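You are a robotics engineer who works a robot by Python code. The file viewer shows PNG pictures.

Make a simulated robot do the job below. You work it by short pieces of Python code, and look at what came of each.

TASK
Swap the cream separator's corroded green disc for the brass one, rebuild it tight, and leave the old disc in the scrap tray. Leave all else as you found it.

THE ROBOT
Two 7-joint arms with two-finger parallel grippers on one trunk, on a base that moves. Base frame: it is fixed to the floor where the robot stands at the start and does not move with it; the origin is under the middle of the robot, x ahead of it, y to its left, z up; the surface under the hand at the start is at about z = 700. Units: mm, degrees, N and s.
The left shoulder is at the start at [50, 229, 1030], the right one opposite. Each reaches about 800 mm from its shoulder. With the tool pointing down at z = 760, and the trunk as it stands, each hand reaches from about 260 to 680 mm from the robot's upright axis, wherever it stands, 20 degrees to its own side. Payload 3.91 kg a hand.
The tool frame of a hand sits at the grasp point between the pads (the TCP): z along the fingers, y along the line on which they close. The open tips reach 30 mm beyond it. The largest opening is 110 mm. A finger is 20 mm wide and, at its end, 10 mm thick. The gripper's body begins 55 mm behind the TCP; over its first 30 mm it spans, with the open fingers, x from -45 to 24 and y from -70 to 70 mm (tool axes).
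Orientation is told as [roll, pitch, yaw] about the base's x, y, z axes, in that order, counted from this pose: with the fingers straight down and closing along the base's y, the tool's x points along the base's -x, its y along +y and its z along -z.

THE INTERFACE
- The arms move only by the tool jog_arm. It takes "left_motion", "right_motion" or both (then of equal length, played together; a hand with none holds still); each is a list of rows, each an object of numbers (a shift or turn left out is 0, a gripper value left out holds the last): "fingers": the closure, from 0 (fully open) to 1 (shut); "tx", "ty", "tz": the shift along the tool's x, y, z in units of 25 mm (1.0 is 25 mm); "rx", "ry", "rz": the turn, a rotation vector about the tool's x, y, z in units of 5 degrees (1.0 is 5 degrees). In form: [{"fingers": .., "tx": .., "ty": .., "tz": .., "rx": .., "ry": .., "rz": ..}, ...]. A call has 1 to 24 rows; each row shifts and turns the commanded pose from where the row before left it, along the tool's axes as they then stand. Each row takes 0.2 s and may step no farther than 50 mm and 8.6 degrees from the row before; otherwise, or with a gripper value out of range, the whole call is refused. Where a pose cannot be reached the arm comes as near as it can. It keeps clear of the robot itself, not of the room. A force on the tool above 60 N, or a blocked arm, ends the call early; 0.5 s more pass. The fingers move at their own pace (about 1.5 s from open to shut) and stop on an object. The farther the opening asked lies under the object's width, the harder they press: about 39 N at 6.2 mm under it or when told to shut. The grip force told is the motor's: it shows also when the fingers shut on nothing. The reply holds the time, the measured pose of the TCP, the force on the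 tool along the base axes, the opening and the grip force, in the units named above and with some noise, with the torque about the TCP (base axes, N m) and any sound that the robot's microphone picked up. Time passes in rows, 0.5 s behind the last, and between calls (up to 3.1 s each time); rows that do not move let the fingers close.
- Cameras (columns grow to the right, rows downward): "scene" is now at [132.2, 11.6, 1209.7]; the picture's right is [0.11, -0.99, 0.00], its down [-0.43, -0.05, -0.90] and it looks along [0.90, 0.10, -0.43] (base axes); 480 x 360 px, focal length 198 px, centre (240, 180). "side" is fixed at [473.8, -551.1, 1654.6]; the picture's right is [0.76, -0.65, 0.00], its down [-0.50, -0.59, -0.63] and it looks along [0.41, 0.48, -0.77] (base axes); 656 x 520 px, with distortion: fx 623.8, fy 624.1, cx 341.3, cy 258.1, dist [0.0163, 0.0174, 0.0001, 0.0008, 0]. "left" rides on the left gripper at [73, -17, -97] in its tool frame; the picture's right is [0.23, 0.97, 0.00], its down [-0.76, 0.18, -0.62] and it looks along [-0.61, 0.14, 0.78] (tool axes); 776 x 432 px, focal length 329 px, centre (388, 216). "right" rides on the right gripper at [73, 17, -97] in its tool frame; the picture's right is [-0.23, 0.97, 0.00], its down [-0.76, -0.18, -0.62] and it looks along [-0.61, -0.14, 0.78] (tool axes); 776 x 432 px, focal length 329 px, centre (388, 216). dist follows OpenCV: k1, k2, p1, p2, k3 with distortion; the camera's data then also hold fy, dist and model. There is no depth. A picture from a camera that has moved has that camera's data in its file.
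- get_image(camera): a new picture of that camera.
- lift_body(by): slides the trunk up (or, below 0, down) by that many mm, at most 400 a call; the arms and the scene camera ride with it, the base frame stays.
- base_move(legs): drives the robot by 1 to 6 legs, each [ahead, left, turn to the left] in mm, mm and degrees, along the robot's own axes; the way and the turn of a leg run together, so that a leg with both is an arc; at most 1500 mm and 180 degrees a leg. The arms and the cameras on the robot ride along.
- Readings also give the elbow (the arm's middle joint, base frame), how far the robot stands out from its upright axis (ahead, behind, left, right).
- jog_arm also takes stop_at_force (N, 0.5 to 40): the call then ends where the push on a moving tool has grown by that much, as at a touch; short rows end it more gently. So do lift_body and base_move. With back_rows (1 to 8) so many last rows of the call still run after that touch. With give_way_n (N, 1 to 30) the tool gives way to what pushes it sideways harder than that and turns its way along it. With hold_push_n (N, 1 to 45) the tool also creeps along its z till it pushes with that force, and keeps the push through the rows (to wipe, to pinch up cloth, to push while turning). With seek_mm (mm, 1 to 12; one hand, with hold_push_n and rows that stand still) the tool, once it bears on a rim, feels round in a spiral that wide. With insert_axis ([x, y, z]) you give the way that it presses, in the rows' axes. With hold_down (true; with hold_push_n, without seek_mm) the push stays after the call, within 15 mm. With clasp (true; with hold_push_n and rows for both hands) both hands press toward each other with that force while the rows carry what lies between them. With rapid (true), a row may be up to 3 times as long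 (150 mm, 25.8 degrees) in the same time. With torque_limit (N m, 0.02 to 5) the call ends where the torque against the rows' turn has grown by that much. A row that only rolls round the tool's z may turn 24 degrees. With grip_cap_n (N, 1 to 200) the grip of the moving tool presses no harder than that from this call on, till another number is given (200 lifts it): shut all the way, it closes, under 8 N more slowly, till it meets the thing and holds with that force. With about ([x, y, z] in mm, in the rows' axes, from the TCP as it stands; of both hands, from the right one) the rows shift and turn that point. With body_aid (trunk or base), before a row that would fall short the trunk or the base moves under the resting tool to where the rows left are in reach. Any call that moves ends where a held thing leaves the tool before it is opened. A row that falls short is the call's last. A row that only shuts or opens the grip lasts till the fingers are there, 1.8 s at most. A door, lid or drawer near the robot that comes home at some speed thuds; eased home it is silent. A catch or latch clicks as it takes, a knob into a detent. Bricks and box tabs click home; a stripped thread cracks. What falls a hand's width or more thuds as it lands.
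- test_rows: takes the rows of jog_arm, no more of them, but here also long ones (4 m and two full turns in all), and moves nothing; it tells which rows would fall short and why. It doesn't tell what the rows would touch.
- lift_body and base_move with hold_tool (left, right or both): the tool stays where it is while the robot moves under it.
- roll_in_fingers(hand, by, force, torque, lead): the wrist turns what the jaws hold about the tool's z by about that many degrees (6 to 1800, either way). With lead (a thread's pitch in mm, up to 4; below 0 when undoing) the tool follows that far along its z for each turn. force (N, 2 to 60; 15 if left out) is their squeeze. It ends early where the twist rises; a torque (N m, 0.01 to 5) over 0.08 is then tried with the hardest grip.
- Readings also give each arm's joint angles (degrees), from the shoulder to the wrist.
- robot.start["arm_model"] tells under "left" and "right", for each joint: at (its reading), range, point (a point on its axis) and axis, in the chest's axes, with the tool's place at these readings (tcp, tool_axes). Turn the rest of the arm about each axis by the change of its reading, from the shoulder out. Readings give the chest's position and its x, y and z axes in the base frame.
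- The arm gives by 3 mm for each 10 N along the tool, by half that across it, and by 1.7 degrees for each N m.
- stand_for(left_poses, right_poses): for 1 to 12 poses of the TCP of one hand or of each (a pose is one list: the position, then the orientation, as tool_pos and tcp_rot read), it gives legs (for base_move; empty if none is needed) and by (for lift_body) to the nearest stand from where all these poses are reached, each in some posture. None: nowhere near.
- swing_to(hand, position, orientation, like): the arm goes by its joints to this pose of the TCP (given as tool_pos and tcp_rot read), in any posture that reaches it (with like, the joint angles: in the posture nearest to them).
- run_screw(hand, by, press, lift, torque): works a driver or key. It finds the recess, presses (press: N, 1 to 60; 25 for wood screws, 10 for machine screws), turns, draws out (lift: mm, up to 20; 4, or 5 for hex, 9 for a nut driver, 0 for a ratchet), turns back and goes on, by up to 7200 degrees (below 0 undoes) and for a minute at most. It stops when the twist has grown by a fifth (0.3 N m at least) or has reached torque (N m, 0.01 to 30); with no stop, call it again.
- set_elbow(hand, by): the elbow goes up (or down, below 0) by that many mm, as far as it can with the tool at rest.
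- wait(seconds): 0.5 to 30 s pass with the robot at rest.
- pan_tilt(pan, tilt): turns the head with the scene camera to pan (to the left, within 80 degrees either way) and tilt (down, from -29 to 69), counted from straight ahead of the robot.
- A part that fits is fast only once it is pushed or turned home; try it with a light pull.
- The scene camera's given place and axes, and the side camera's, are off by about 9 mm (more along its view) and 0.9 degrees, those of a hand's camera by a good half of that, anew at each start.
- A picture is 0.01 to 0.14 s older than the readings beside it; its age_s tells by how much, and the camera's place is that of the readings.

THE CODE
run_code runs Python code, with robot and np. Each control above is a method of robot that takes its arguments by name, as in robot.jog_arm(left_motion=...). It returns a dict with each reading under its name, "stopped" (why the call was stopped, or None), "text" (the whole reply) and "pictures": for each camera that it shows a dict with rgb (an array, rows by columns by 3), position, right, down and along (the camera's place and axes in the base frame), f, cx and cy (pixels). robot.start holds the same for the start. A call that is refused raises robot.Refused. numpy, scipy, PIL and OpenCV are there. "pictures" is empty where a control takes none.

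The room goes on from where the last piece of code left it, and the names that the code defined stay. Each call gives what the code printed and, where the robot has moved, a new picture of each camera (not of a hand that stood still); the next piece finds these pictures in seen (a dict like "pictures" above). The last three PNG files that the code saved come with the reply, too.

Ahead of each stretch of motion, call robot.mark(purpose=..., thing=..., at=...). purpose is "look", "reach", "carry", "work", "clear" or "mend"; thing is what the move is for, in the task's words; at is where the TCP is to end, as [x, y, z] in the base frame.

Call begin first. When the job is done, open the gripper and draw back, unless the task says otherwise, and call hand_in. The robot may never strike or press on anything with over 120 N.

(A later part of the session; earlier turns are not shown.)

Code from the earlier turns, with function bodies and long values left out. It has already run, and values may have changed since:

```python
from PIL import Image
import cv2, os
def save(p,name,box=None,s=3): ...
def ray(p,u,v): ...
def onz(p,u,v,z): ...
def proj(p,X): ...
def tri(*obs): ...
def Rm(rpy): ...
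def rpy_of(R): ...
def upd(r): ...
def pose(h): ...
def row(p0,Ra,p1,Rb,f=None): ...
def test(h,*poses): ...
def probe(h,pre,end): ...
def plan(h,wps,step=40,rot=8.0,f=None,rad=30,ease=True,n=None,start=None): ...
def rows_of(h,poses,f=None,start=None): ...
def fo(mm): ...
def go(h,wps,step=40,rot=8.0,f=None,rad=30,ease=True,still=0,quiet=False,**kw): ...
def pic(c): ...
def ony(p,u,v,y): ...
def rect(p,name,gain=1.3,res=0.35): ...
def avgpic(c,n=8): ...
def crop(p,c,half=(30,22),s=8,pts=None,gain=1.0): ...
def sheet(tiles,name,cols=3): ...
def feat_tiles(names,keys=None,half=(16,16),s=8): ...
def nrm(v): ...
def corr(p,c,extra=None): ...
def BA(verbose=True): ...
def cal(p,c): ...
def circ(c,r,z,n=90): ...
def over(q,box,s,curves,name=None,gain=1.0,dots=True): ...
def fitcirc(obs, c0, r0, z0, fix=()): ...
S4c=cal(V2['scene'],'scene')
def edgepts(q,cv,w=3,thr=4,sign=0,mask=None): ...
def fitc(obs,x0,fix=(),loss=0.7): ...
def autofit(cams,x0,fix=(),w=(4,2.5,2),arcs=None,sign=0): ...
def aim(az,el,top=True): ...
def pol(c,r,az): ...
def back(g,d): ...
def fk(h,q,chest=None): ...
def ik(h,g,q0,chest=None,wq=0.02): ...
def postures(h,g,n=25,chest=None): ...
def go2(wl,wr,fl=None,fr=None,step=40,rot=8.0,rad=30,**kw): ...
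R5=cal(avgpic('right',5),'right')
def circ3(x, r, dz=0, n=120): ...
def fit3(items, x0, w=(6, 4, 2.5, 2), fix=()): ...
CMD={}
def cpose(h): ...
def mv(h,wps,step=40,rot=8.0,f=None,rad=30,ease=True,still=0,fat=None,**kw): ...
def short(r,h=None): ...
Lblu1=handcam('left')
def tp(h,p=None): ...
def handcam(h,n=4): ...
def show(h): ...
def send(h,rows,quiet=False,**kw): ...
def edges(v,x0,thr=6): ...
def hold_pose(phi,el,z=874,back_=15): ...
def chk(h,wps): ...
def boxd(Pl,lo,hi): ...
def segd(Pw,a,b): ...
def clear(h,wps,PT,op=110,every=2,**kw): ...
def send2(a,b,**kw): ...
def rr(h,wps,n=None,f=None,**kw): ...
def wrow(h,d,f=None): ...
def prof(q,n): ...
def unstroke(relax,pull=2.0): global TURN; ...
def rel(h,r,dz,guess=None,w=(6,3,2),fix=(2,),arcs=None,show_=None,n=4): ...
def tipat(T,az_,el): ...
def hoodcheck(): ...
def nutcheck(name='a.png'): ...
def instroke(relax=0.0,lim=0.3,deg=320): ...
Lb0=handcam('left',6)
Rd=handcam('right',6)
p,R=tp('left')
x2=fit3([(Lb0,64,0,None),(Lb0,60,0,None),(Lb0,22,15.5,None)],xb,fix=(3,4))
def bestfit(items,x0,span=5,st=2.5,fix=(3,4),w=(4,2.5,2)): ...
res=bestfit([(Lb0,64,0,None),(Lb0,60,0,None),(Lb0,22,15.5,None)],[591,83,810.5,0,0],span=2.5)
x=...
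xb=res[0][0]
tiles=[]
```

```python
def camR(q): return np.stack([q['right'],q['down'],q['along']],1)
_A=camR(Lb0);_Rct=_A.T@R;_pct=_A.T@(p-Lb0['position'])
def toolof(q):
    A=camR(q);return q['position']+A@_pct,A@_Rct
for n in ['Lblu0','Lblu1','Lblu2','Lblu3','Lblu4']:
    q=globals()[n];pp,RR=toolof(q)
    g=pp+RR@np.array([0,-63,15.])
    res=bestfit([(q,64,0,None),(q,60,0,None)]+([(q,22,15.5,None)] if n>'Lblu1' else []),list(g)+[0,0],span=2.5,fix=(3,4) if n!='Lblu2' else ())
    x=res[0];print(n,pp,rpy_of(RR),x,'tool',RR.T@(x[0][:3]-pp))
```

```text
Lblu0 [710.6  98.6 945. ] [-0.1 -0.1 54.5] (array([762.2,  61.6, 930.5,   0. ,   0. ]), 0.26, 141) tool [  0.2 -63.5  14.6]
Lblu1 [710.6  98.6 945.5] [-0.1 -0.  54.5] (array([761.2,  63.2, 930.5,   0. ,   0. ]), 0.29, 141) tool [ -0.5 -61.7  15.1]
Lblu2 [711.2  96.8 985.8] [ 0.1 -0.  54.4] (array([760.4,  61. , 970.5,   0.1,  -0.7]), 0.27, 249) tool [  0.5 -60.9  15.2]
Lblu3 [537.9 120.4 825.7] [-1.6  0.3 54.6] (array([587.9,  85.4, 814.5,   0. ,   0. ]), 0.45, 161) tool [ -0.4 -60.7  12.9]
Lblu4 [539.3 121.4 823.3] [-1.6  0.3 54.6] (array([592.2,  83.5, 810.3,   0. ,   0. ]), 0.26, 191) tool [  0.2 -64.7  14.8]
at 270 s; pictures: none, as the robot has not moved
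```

```python
CMD['left']=tp('left')
cb=np.array([592.9,83.8]);g=cb+61.8*np.array([np.cos(np.radians(144.6)),np.sin(np.radians(144.6))])
robot.mark(purpose='reach',thing='blue spout',at=[g[0],g[1],826])
r=mv('left',[[g[0],g[1],850,0,0,54.6],[g[0],g[1],826,0,0,54.6]],step=8,rad=6,ease=False,stop_at_force=6)
Lb1=handcam('left',4);pp,RR=toolof(Lb1)
x=bestfit([(Lb1,64,0,None),(Lb1,60,0,None),(Lb1,22,15.5,None)],list(pp+RR@np.array([0,-62,15.]))+[0,0],span=2.5)[0];print(x,RR.T@(x[0][:3]-pp))
```

```text
t=271.9 stopped=None
 left pos [544.3 119.  827.6] rot [-0.1  0.  54.6] F [ 0.  -0.3  1.6] T [-0.02, 0.0, -0.04] open 11.8 grip 0.0 q [ 60.9  36.  -89.6 106.3  62.5 -80.8 127. ]
  true [542.7 119.1 828.5] [-0.1 -0.  54.7] cmd [542.5 119.6 826. ] [ 0.   0.  54.6]
(array([592.2,  84.2, 812.1,   0. ,   0. ]), 0.37, 203) [ -0.2 -60.5  16.5]
at 272 s; pictures: scene, left, side
```

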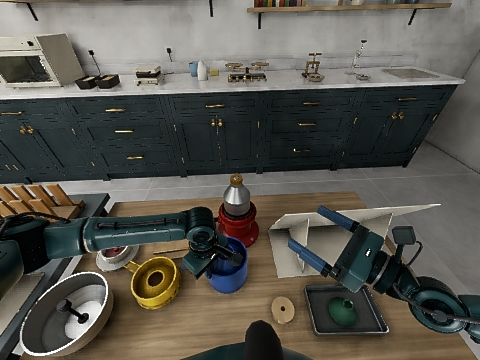

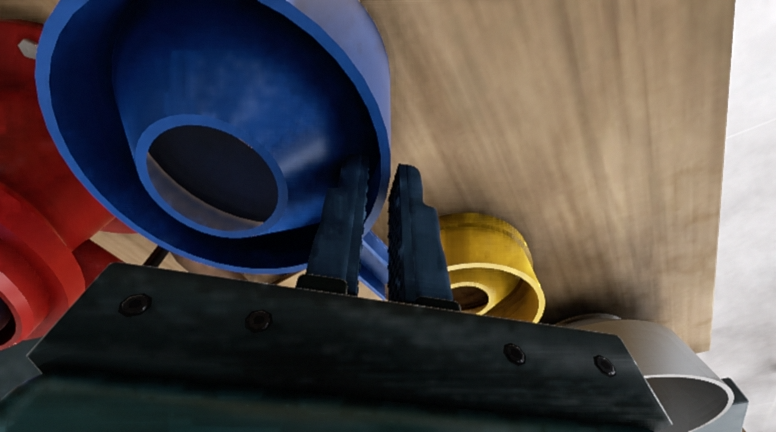

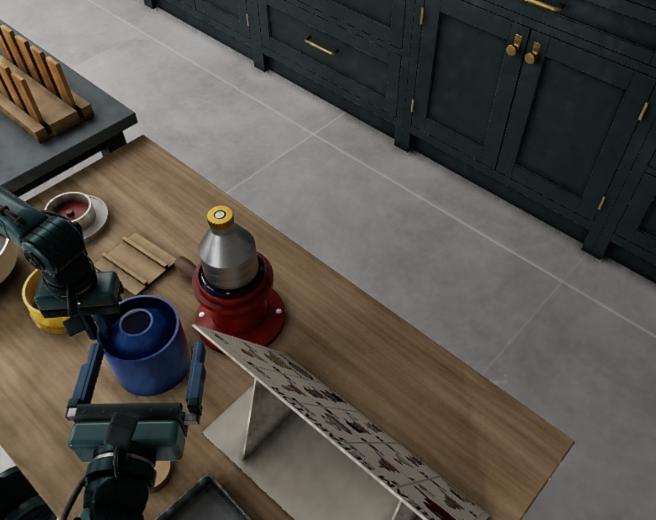

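```python
r=send('left',[{'fingers':1.0,'ty':1.0/25,'tz':0.5/25},{'tx':0.},{'tx':0.},{'tx':0.}])
Lb2=handcam('left',4);pp,RR=toolof(Lb2)
x=bestfit([(Lb2,64,0,None),(Lb2,60,0,None),(Lb2,22,15.5,None)],list(pp+RR@np.array([0,-61,15.]))+[0,0],span=2.5)[0];print(x,RR.T@(x[0][:3]-pp))
chk('left',[[542,120,1000],[560,120,1140,-1,0,54.6],[710.5,98.3,1140,-1,0,54.6],[710.5,98.3,946,-1,0,54.6]])
```

```text
t=272.7 stopped=None
 left pos [542.  118.9 825.8] rot [-0.2  0.  54.6] F [ 0.6 -1.   3.4] T [-0.04, -0.01, 0.03] open 4.2 grip 38.9 q [ 60.7  36.2 -89.6 106.5  62.2 -80.6 127.1]
  true [541.8 119.4 827.4] [-0.3 -0.1 54.7] cmd [541.7 120.2 825.5] [ 0.   0.  54.6]
(array([590.2,  83.6, 812.8,   0. ,   0. ]), 0.3, 186) [  1.3 -60.2  14.9]
every row is in reach
at 273 s; pictures: scene, right, left, side
```

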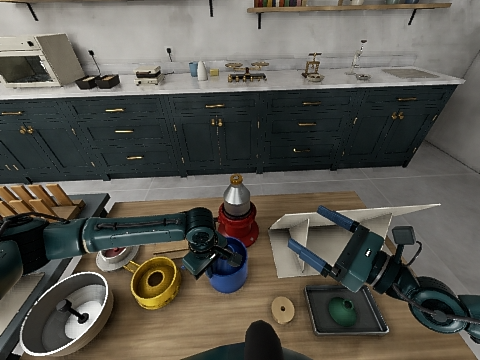

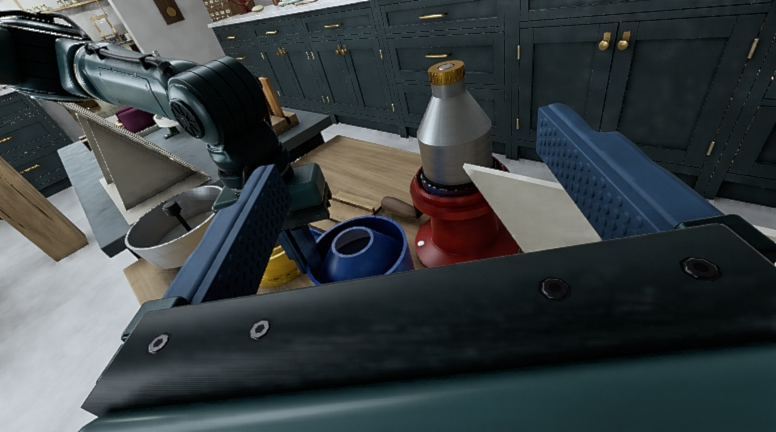

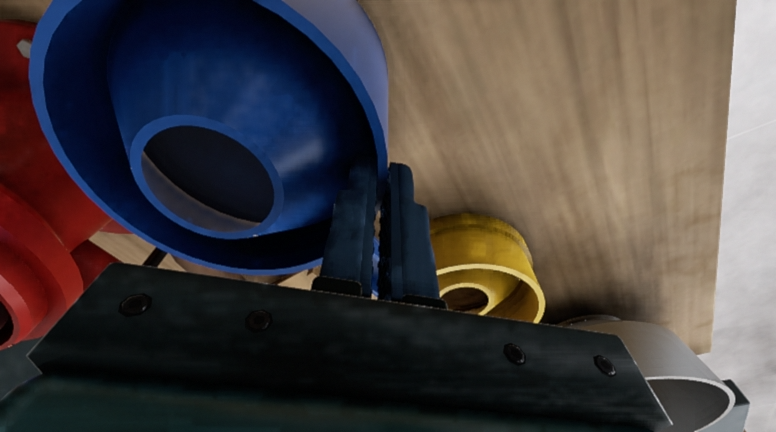

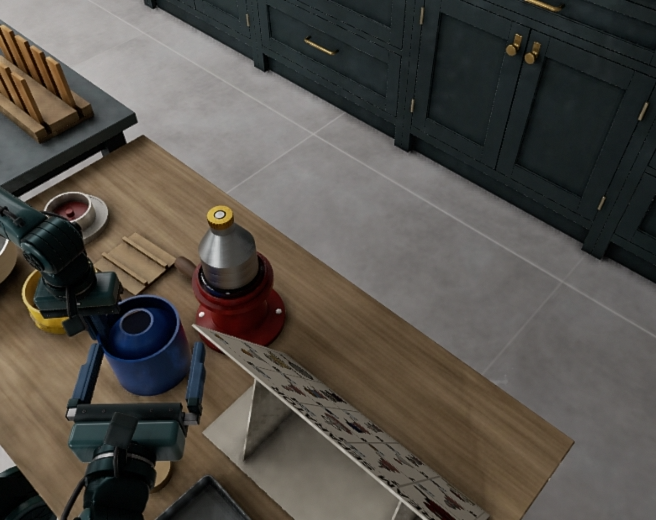

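```python
robot.mark(purpose='carry',thing='blue spout',at=[711.5,97.5,946])
r=mv('left',[[544,119.5,950,-0.5,0,54.6],[600,112,1132,-1,0,54.6],[711.5,97.5,1136,-1,0,54.6],[711.5,97.5,1010,-1,0,54.6]],step=32,rad=35)
Lb3=handcam('left',6);Rb3=handcam('right',6);pp,RR=toolof(Lb3)
x=bestfit([(Lb3,64,0,None),(Lb3,60,0,None),(Lb3,22,15.5,None)],list(pp+RR@np.array([0,-61,15.]))+[0,0],span=2.5,fix=())[0];print(x,RR.T@(x[0][:3]-pp))
xb=x[0]
over(Lb3,(10,0,420,300),3,[circ3(xb,64),circ3(xb,60),circ3(xb,22,15.5),circ([762.5,61.8],19,974)],'a.png',1.8)
Image.fromarray(Rb3['rgb']).crop((300,0,600,280)).resize((1050,980),Image.BICUBIC).save('b.png')
```

```text
t=277.0 stopped=None
 left pos [ 711.1   96.9 1008.8] rot [-0.9  0.2 54.5] F [ 0.4  0.1 -1.5] T [0.06, 0.08, 0.03] open 4.2 grip 38.9 q [ 88.3  20.7 -88.1  71.5  88.  -89.8 105.3]
  true [ 711.9   97.8 1007.9] [-0.8  0.2 54.7] cmd [ 711.5   97.5 1010. ] [-1.   0.  54.6]
(array([761.3,  62. , 992.7,  -0.5,  -1.3]), 0.25, 250) [  0.6 -60.8  16. ]
at 277 s; pictures: scene, left, side, a.png, b.png
```

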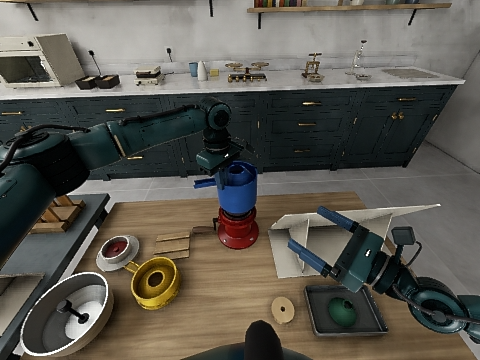

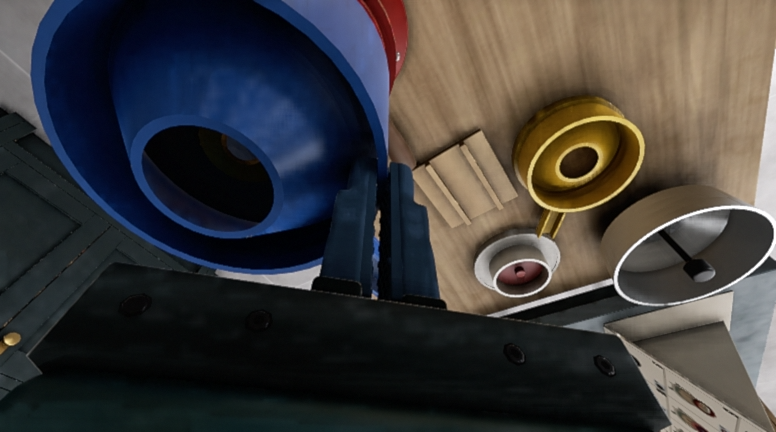

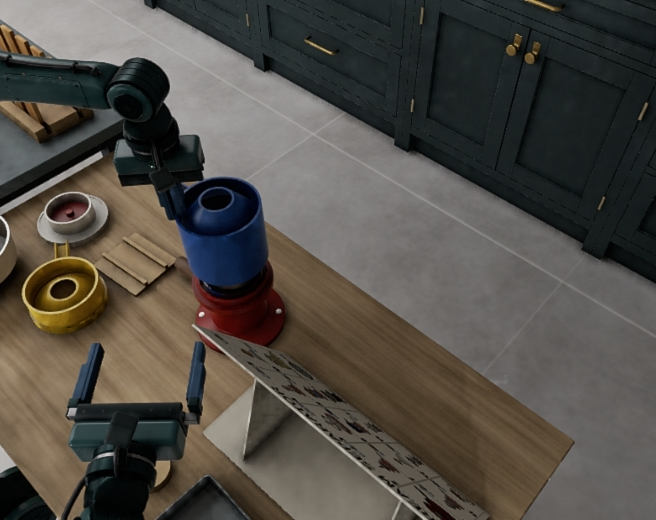

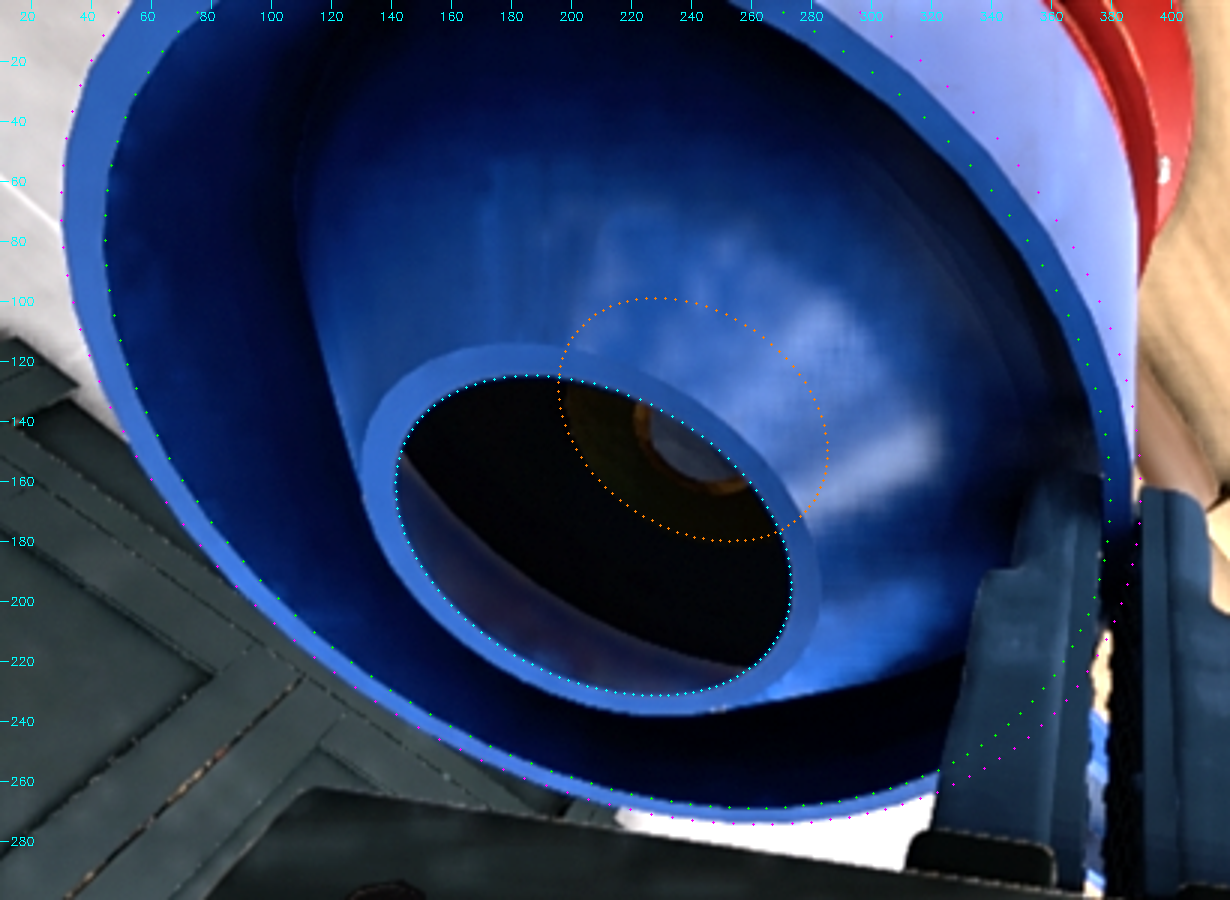

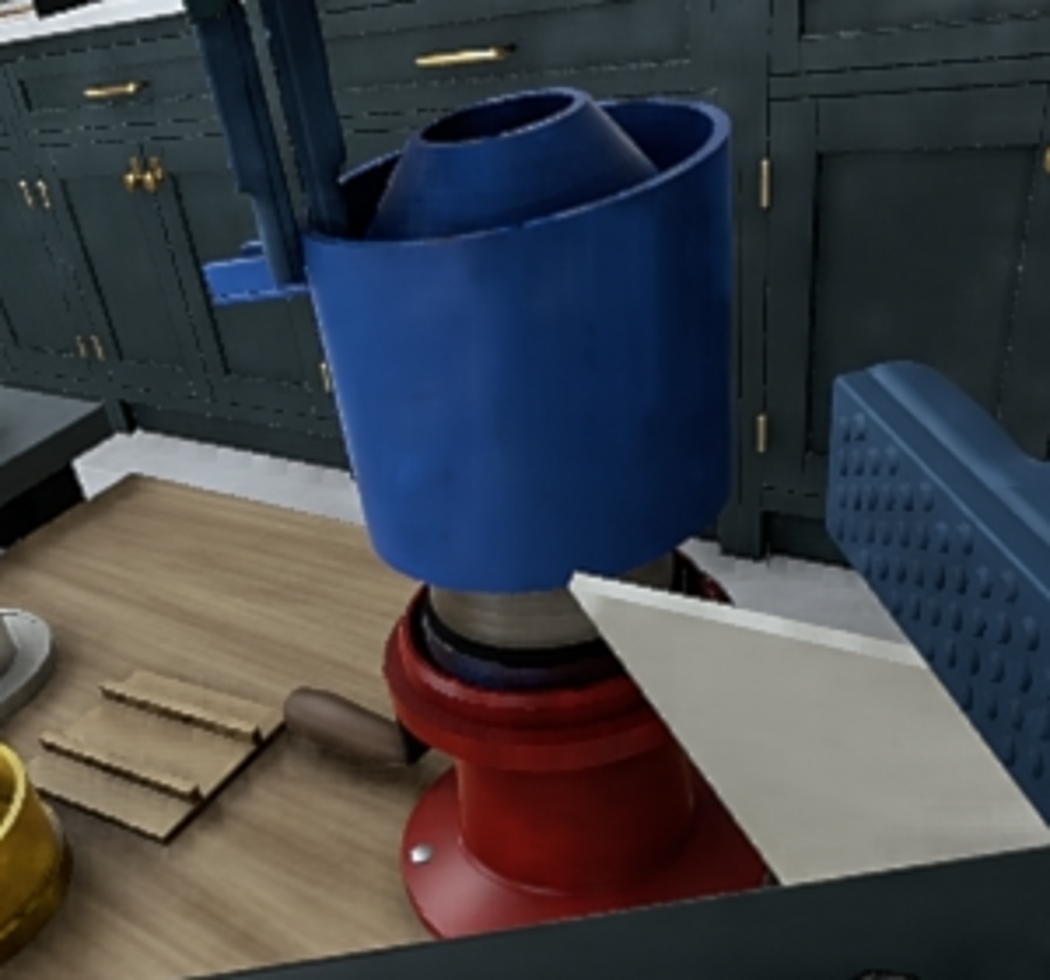

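```python
items=[(Lb3,64,0,None),(Lb3,60,0,None),(Lb3,22,15.5,None)]
res=[]
for tx in(-2,0,2):
  for ty in(-2,0,2):
    for dz in(-2,0):
      for d in(-2,0):
        try: res.append(fit3(items,[761.3-d*.8,62+d*.6,992.7+dz,tx,ty],w=(8,5,3,2)))
        except Exception: pass
res.sort(key=lambda x:-x[2]/(0.3+x[1]))
for x in res[:6]: print(x)
xb=res[0][0]
over(Lb3,(10,0,420,300),3,[circ3(xb,64),circ3(xb,60),circ3(xb,22,15.5),circ([762.5,61.8],19,974),circ([762.5,61.8],7.5,974)],'a.png',2.5)
over(Rb3,(340,0,540,200),5,[circ3(xb,64),circ3(xb,64,-111),circ3(xb,22,15.5)],'b.png',1.8)
```

```text
(array([761.4,  62. , 992.6,  -0.5,  -1.3]), 0.25, 253)
(array([761.4,  62. , 992.6,  -0.5,  -1.3]), 0.25, 252)
(array([761.4,  62. , 992.6,  -0.5,  -1.3]), 0.25, 251)
(array([761.4,  62. , 992.6,  -0.5,  -1.3]), 0.25, 251)
(array([761.4,  62. , 992.6,  -0.5,  -1.3]), 0.25, 251)
(array([761.4,  62. , 992.6,  -0.5,  -1.3]), 0.25, 251)
at 277 s; pictures: a.png, b.png
```

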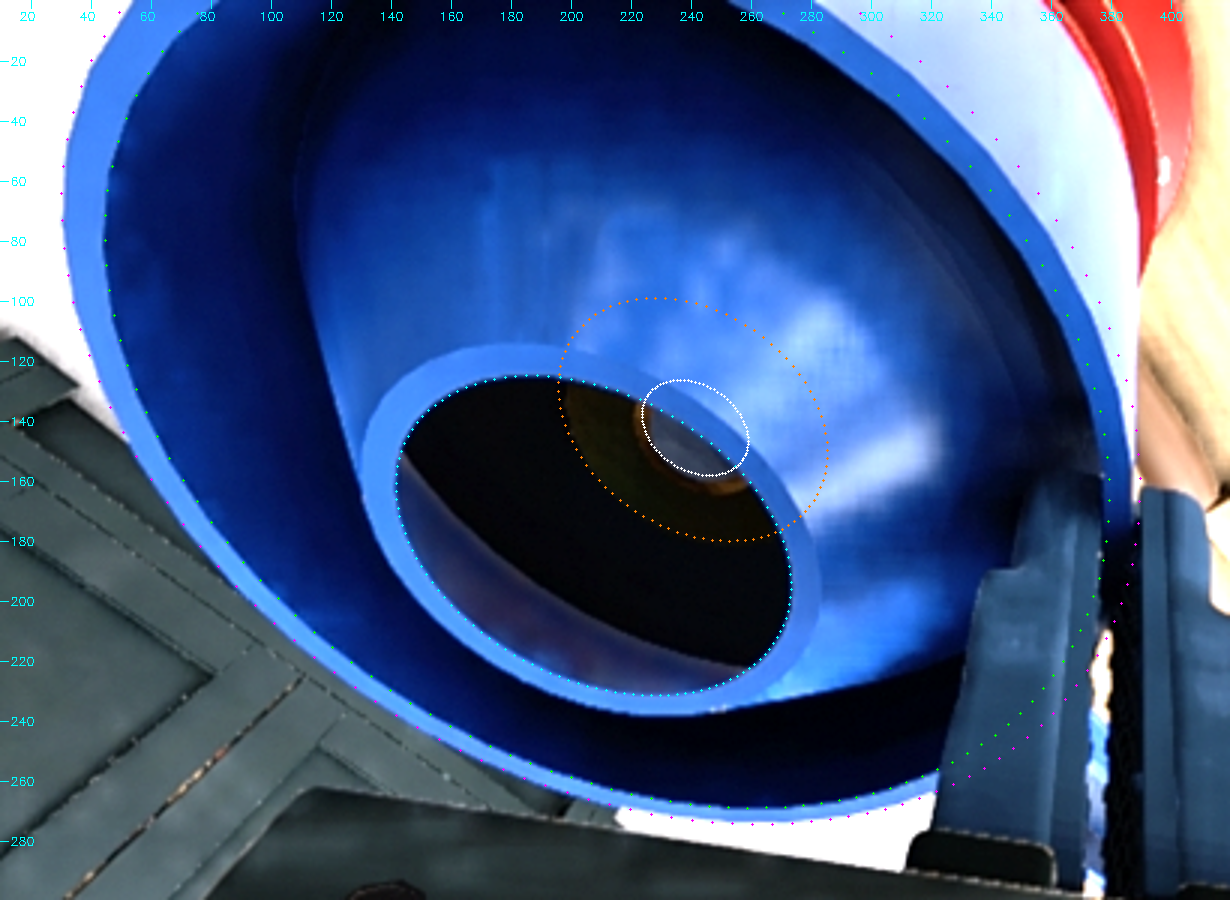

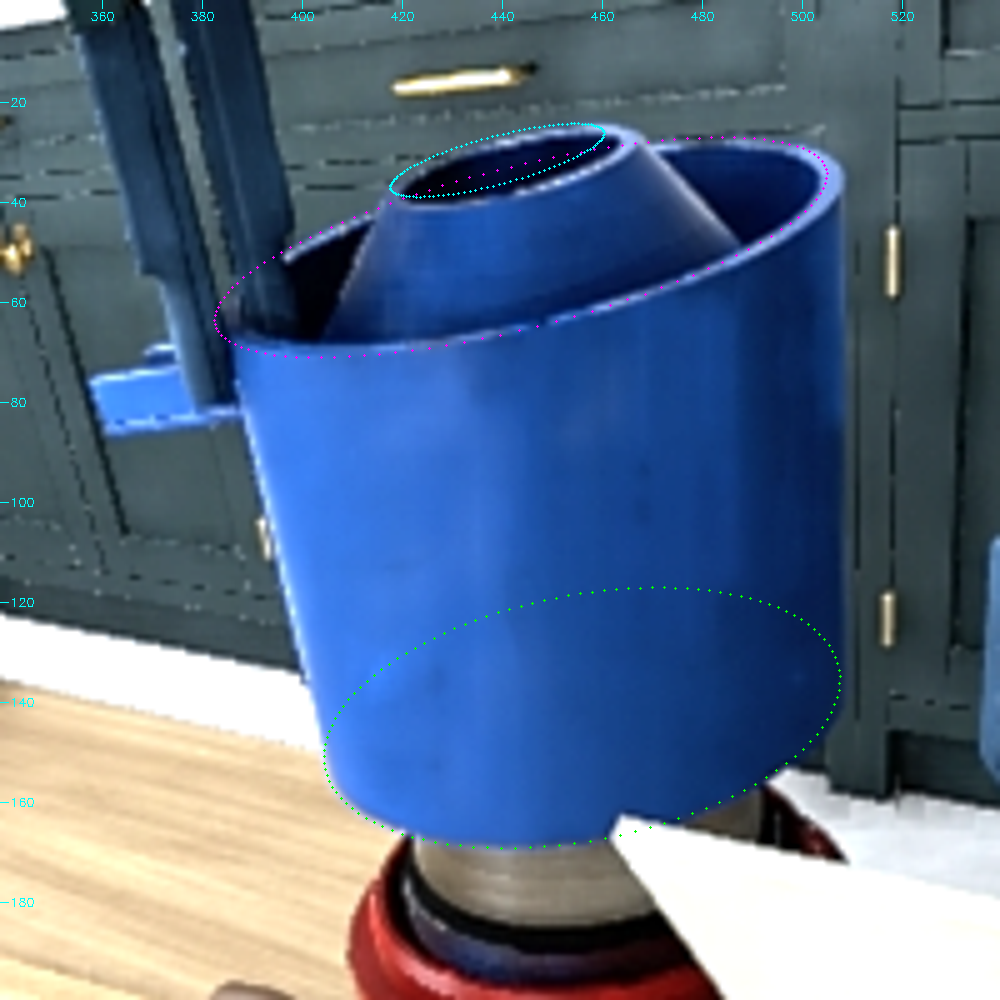

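```python
def sil(q,c,r,zs,w=7):
    # lateral offsets (mm) of left/right silhouette edges of an upright cylinder
    o=q['position'];d=np.array(c[:2])-o[:2];D=np.linalg.norm(d);d/=D;n=np.array([-d[1],d[0]])
    g=cv2.GaussianBlur(q['rgb'].astype(np.float32),(0,0),.6);out=[]
    from scipy.ndimage import map_coordinates
    for z in zs:
        e=[]
        for s in(1,-1):
            a0=np.arcsin(r/D)*s;aa=a0+np.linspace(-w,w,141)/D;L=np.sqrt(D*D-r*r)
            acc=0
            for dz in(-3,-1.5,0,1.5,3):
                X=np.c_[o[:2]+L*(np.cos(aa)[:,None]*d+np.sin(aa)[:,None]*n),np.full(len(aa),z+dz)]
                uv=proj(q,X);v=np.stack([map_coordinates(g[...,k],[uv[:,1],uv[:,0]],order=3) for k in range(3)],1);acc=acc+v
            ch=acc/ (acc.sum(1,keepdims=True)+60)
            gr=np.linalg.norm(np.gradient(acc,axis=0),axis=1);e.append(aa[np.argmax(gr[5:-5])+5])
        out.append((z,round((e[0]+e[1])/2*D,1),round(np.sin((e[0]-e[1])/2)*D,1)))
    print('view az %.0f'%np.degrees(np.arctan2(d[1],d[0])),[(z,float(a),float(b)) for z,a,b in out]);return out
sil(Rb3,[762.5,61.8],64,[895,910,925,940,955,970,982]);
sil(Rd,[762.5,61.8],45,[865,875,885,895]);sil(Rd,[762.5,61.8],19,[963,967]);sil(Rd,[762.5,61.8],17,[948,952])
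sil(Rb3,[762.5,61.8],45,[855,860,865]);
print(Rd['position'],Rb3['position'])
Sd=cal(avgpic('side',8),'side');Sc=cal(avgpic('scene',8),'scene')
sil(Sd,[762.5,61.8],64,[895,910,925,940,955,970,982]);sil(Sc,[762.5,61.8],64,[895,910,925,940,955,970,982]);
```

```text
view az 45 [(895, -2.2, 64.0), (910, -1.6, 64.2), (925, -2.8, 65.7), (940, -1.4, 66.9), (955, -2.5, 65.8), (970, -1.6, 65.1), (982, -1.2, 64.1)]
view az 45 [(865, -1.6, 44.8), (875, -1.7, 45.0), (885, 1.8, 41.5), (895, -2.5, 43.8)]
view az 45 [(963, -1.7, 19.2), (967, -0.9, 18.6)]
view az 45 [(948, 2.2, 15.6), (952, 1.9, 15.7)]
view az 45 [(855, -1.0, 48.2), (860, -0.1, 51.3), (865, 1.5, 50.0)]
[ 487.  -209.3 1082.6] [ 487.3 -209.3 1082.9]
view az 65 [(895, -1.4, 65.1), (910, -2.3, 64.2), (925, -2.3, 64.3), (940, -2.4, 64.3), (955, -2.4, 64.2), (970, -3.0, 63.9), (982, -2.2, 64.7)]
view az 7 [(895, -4.5, 63.7), (910, -3.8, 64.4), (925, -3.8, 64.0), (940, -3.1, 64.3), (955, -1.4, 65.3), (970, -1.1, 65.4), (982, 0.4, 66.1)]
at 277 s; pictures: none, as the robot has not moved
```

```python
p0=cpose('left')[0];print(p0)
r=mv('left',[[p0[0]+.6,p0[1]-.2,1000,-1,0,54.6],[p0[0]+.6,p0[1]-.2,940,-0.7,0,54.6]],step=5,rad=3,ease=False,stop_at_force=5)
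Lb4=handcam('left',6);Rb4=handcam('right',6);pp,RR=toolof(Lb4)
x=bestfit([(Lb4,64,0,None),(Lb4,60,0,None)],list(pp+RR@np.array([0,-61,15.]))+[0,0],span=2.5)[0];print(x,RR.T@(x[0][:3]-pp))
sheet([np.clip(Lblu1['rgb']*1.5,0,255).astype(np.uint8),np.clip(Lb4['rgb']*1.5,0,255).astype(np.uint8)],'a.png',1)
over(Rb4,(340,40,560,260),4.5,[circ([762.5,61.8],64,930),circ([762.5,61.8],64,819)],'b.png',1.6)
```

```text
[ 711.5   97.5 1010. ]
t=280.6 stopped=stopped in row 15 (left hand): the force on the tool changed by as much as was asked; the commanded pose now lies on the row's line, as far along as the tool got
 left pos [711.1  98.3 946.5] rot [-0.9  0.  54.6] F [-0.3 -0.1  1. ] T [0.12, 0.11, 0.04] open 4.1 grip 38.9 q [ 82.1  20.1 -89.5  70.1  83.7 -84.6 104.8]
  true [709.7  97.8 946.1] [-0.7  0.2 54.7] cmd [709.7  97.8 946.1] [-0.7  0.2 54.7]
(array([760.5,  62.2, 930.6,   0. ,   0. ]), 0.47, 141) [ -0.4 -61.9  16.3]
at 281 s; pictures: scene, right, left, side, a.png, b.png
```

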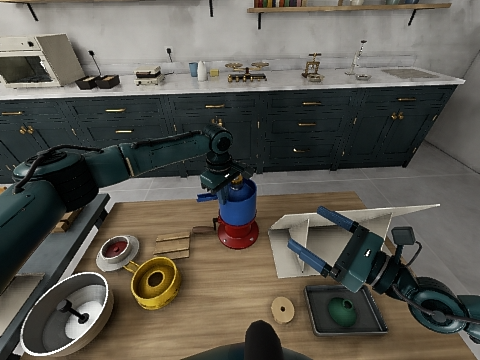

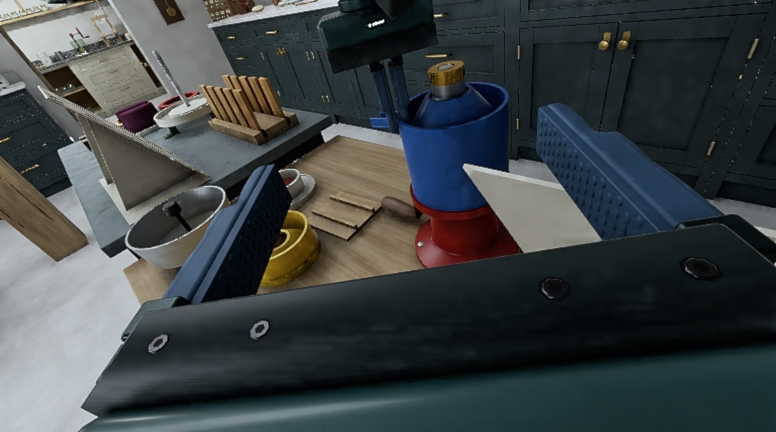

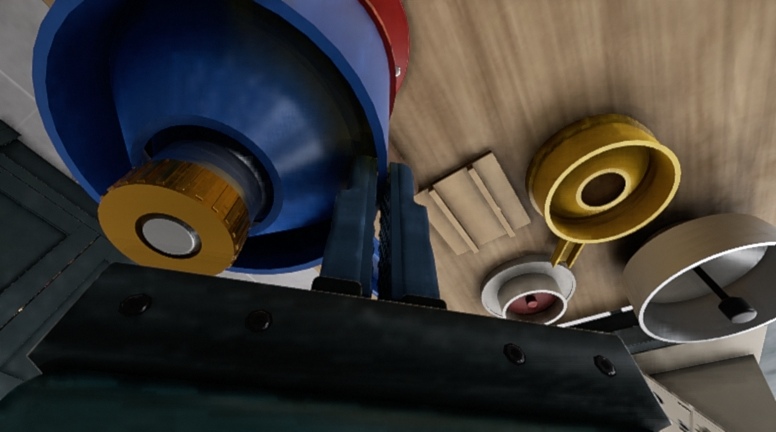

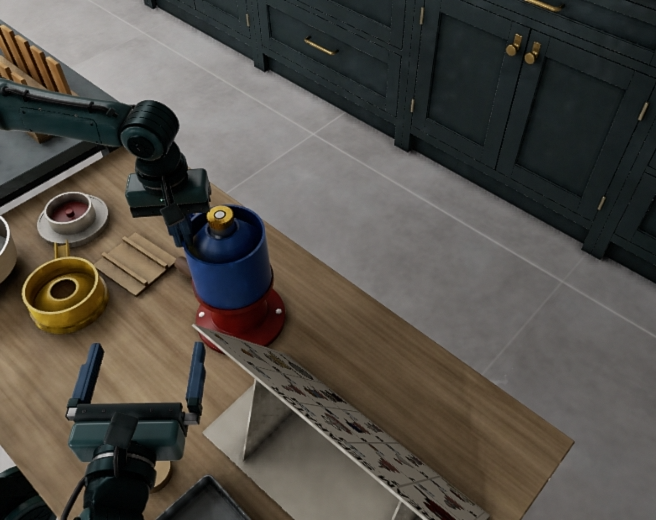

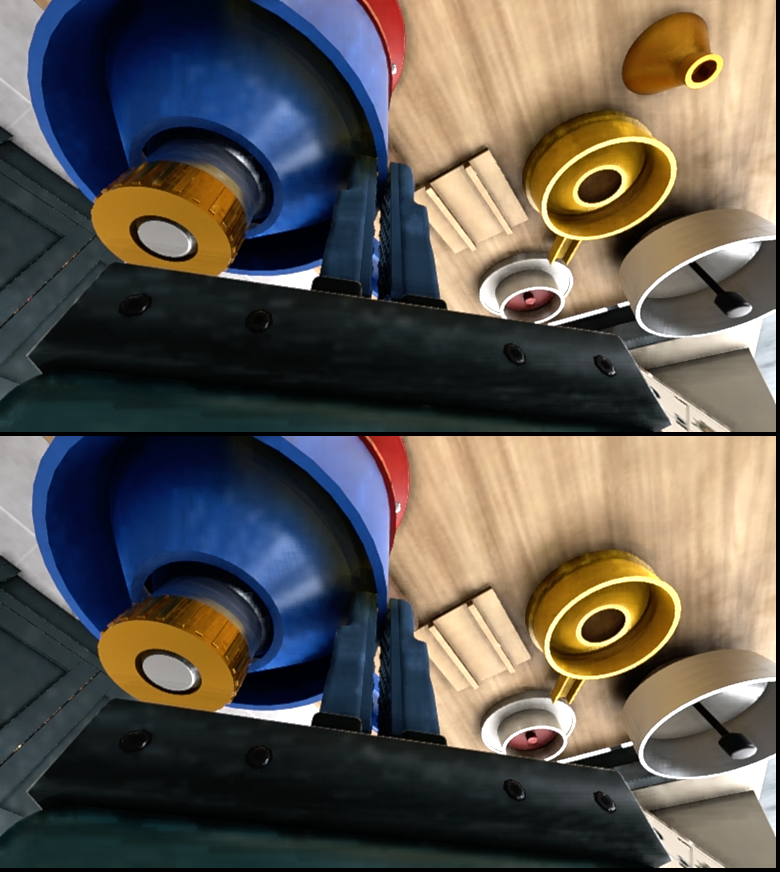

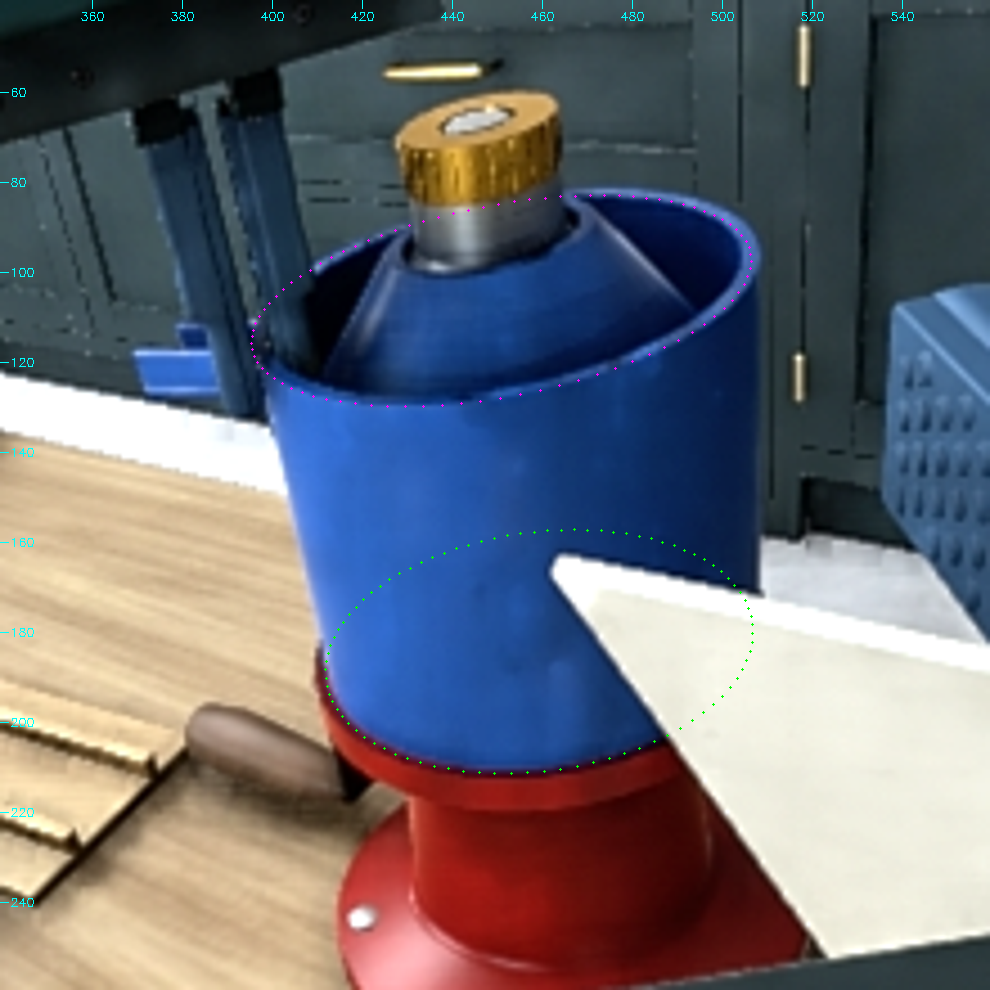

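```python
print(R5['position'],Rb4['position'],R5['along'],Rb4['along'])
sp=lambda az,z: np.array([[762.5+r*np.cos(np.radians(az)),61.8+r*np.sin(np.radians(az)),z] for r in np.arange(64,140,6)])
def cmp(q0,q1,X,half,s,curves,name,g=1.6):
    t=[]
    for q in(q0,q1):
        u=proj(q,X)[0].astype(int);t.append(over(q,(u[0]-half[0],u[1]-half[1],u[0]+half[0],u[1]+half[1]),s,curves,None,g))
    sheet(t,name,2)
Sc=cal(avgpic('scene',8),'scene')
cmp(R5,Rb4,[755,100,900],(90,110),3.5,[circ([762.5,61.8],64,819),sp(99.7,900)],'a.png')
cmp(S4c,Sc,[755,100,900],(45,55),7,[circ([762.5,61.8],64,819),sp(99.7,900)],'b.png')
```

```text
[ 483.6 -211.  1083.1] [ 487.1 -209.2 1082.9] [ 0.4  0.7 -0.6] [ 0.4  0.7 -0.6]
at 281 s; pictures: a.png, b.png
```

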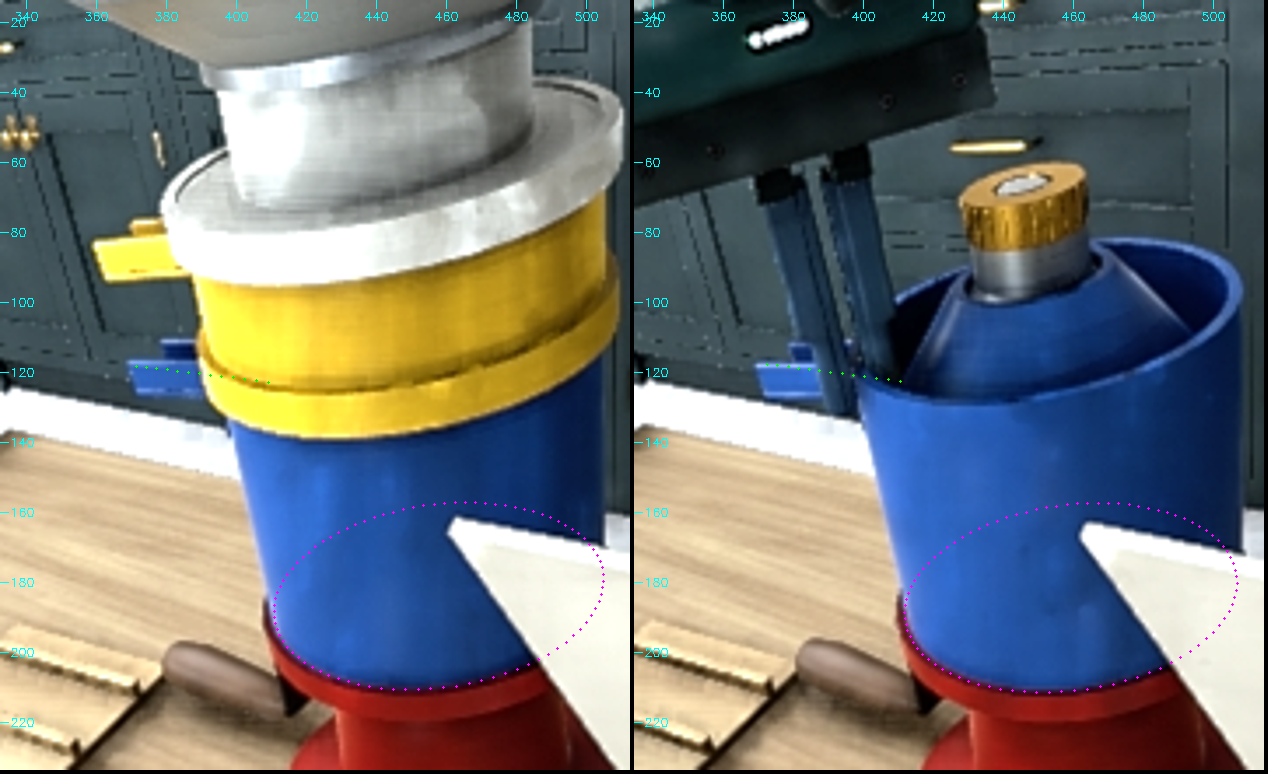

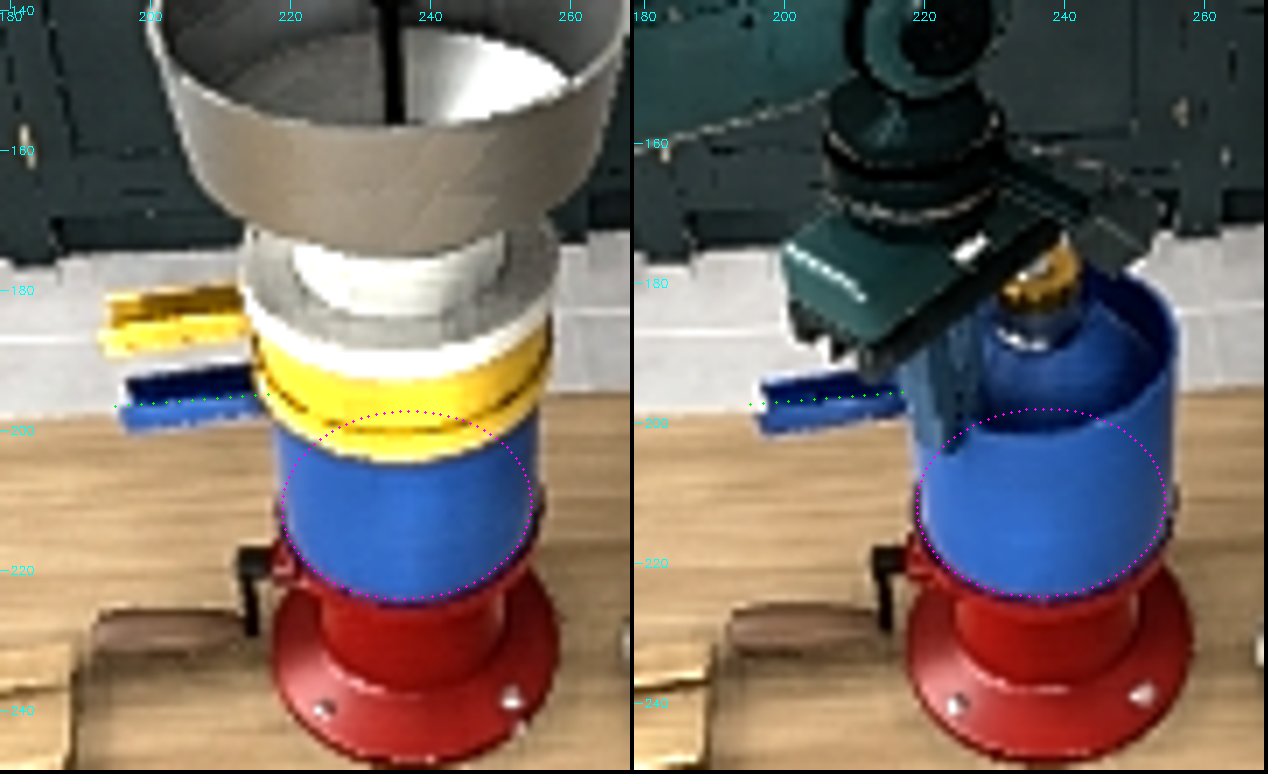

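```python
robot.mark(purpose='clear',thing='blue spout',at=[709,98.5,975])
r=send('left',[{'fingers':fo(9.5),'ty':0.8/25},{'tx':0.},{'tx':0.}],quiet=True);print(r['left_opening'],r['left_ft_force'])
if r['left_opening']>7:
    p0=cpose('left')[0]
    robot.mark(purpose='reach',thing='yellow spout',at=[510.2,356.8,766])
    r=mv('left',[[p0[0],p0[1],985,0,0,54.6],[610,255,945,0,0,40],[510.2,356.8,835,0,0,27],[510.2,356.8,808,0,0,27]],step=35,rad=18,fat={3:fo(15)})
    Ly0=handcam('left',6);pp,RR=toolof(Ly0)
    items=[(Ly0,64,0,None),(Ly0,60,0,None)]
    res=bestfit(items,[538.5,301,757,0,0],span=5)
    for x in res[:4]: print(x,RR.T@(x[0][:3]-pp))
    xy=res[0][0]
    over(Ly0,(60,0,480,300),3,[circ3(xy,64),circ3(xy,60)],'a.png',1.3)
    for n in ['Lyel0','Lyel1','Lyel2']:
        q=globals()[n];p2,R2=toolof(q)
        x=bestfit([(q,64,0,None),(q,60,0,None)],list(p2+R2@np.array([0,-62,9.]))+[0,0],span=2.5)[0];print(n,p2,rpy_of(R2),x,R2.T@(x[0][:3]-p2))
```

```text
10.2 [-0.1, 0.1, -0.5]
t=285.0 stopped=None
 left pos [512.2 354.6 807.8] rot [-0.1  0.  27.3] F [0.1 0.9 0.3] T [0.02, 0.01, -0.03] open 14.8 grip 0.2 q [  64.6   71.9 -100.3  108.5   69.4  -60.5   70.2]
  true [511.8 356.  806.4] [-0.1 -0.2 27.5] cmd [510.2 356.8 808. ] [ 0.  0. 27.]
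(array([538.8, 300.6, 756.6,   0. ,   0. ]), 0.49, 164) [  1.8 -61.5  49.9]
(array([538.9, 300.7, 756.6,   0. ,   0. ]), 0.51, 168) [  1.6 -61.5  50. ]
(array([538.8, 300.7, 756.6,   0. ,   0. ]), 0.51, 164) [  1.7 -61.5  49.9]
(array([538.8, 300.7, 756.6,   0. ,   0. ]), 0.51, 164) [  1.7 -61.5  49.9]
Lyel0 [711.   96.1 987.6] [-0.4  0.1 54.6] (array([763.2,  60.9, 978.9,   0. ,   0. ]), 0.6, 144) [ -1.5 -62.8   9.2]
Lyel1 [710.4  96.6 987.4] [-0.2 -0.1 54.5] (array([760.3,  60.1, 978. ,   0. ,   0. ]), 0.55, 148) [  0.8 -61.8   9.6]
Lyel2 [509.9 356.4 765.7] [-0.1 -0.2 27. ] (array([537.5, 300.3, 755.9,   0. ,   0. ]), 0.49, 152) [  0.9 -62.5   9.9]
at 285 s; pictures: scene, right, left, side, a.png
```

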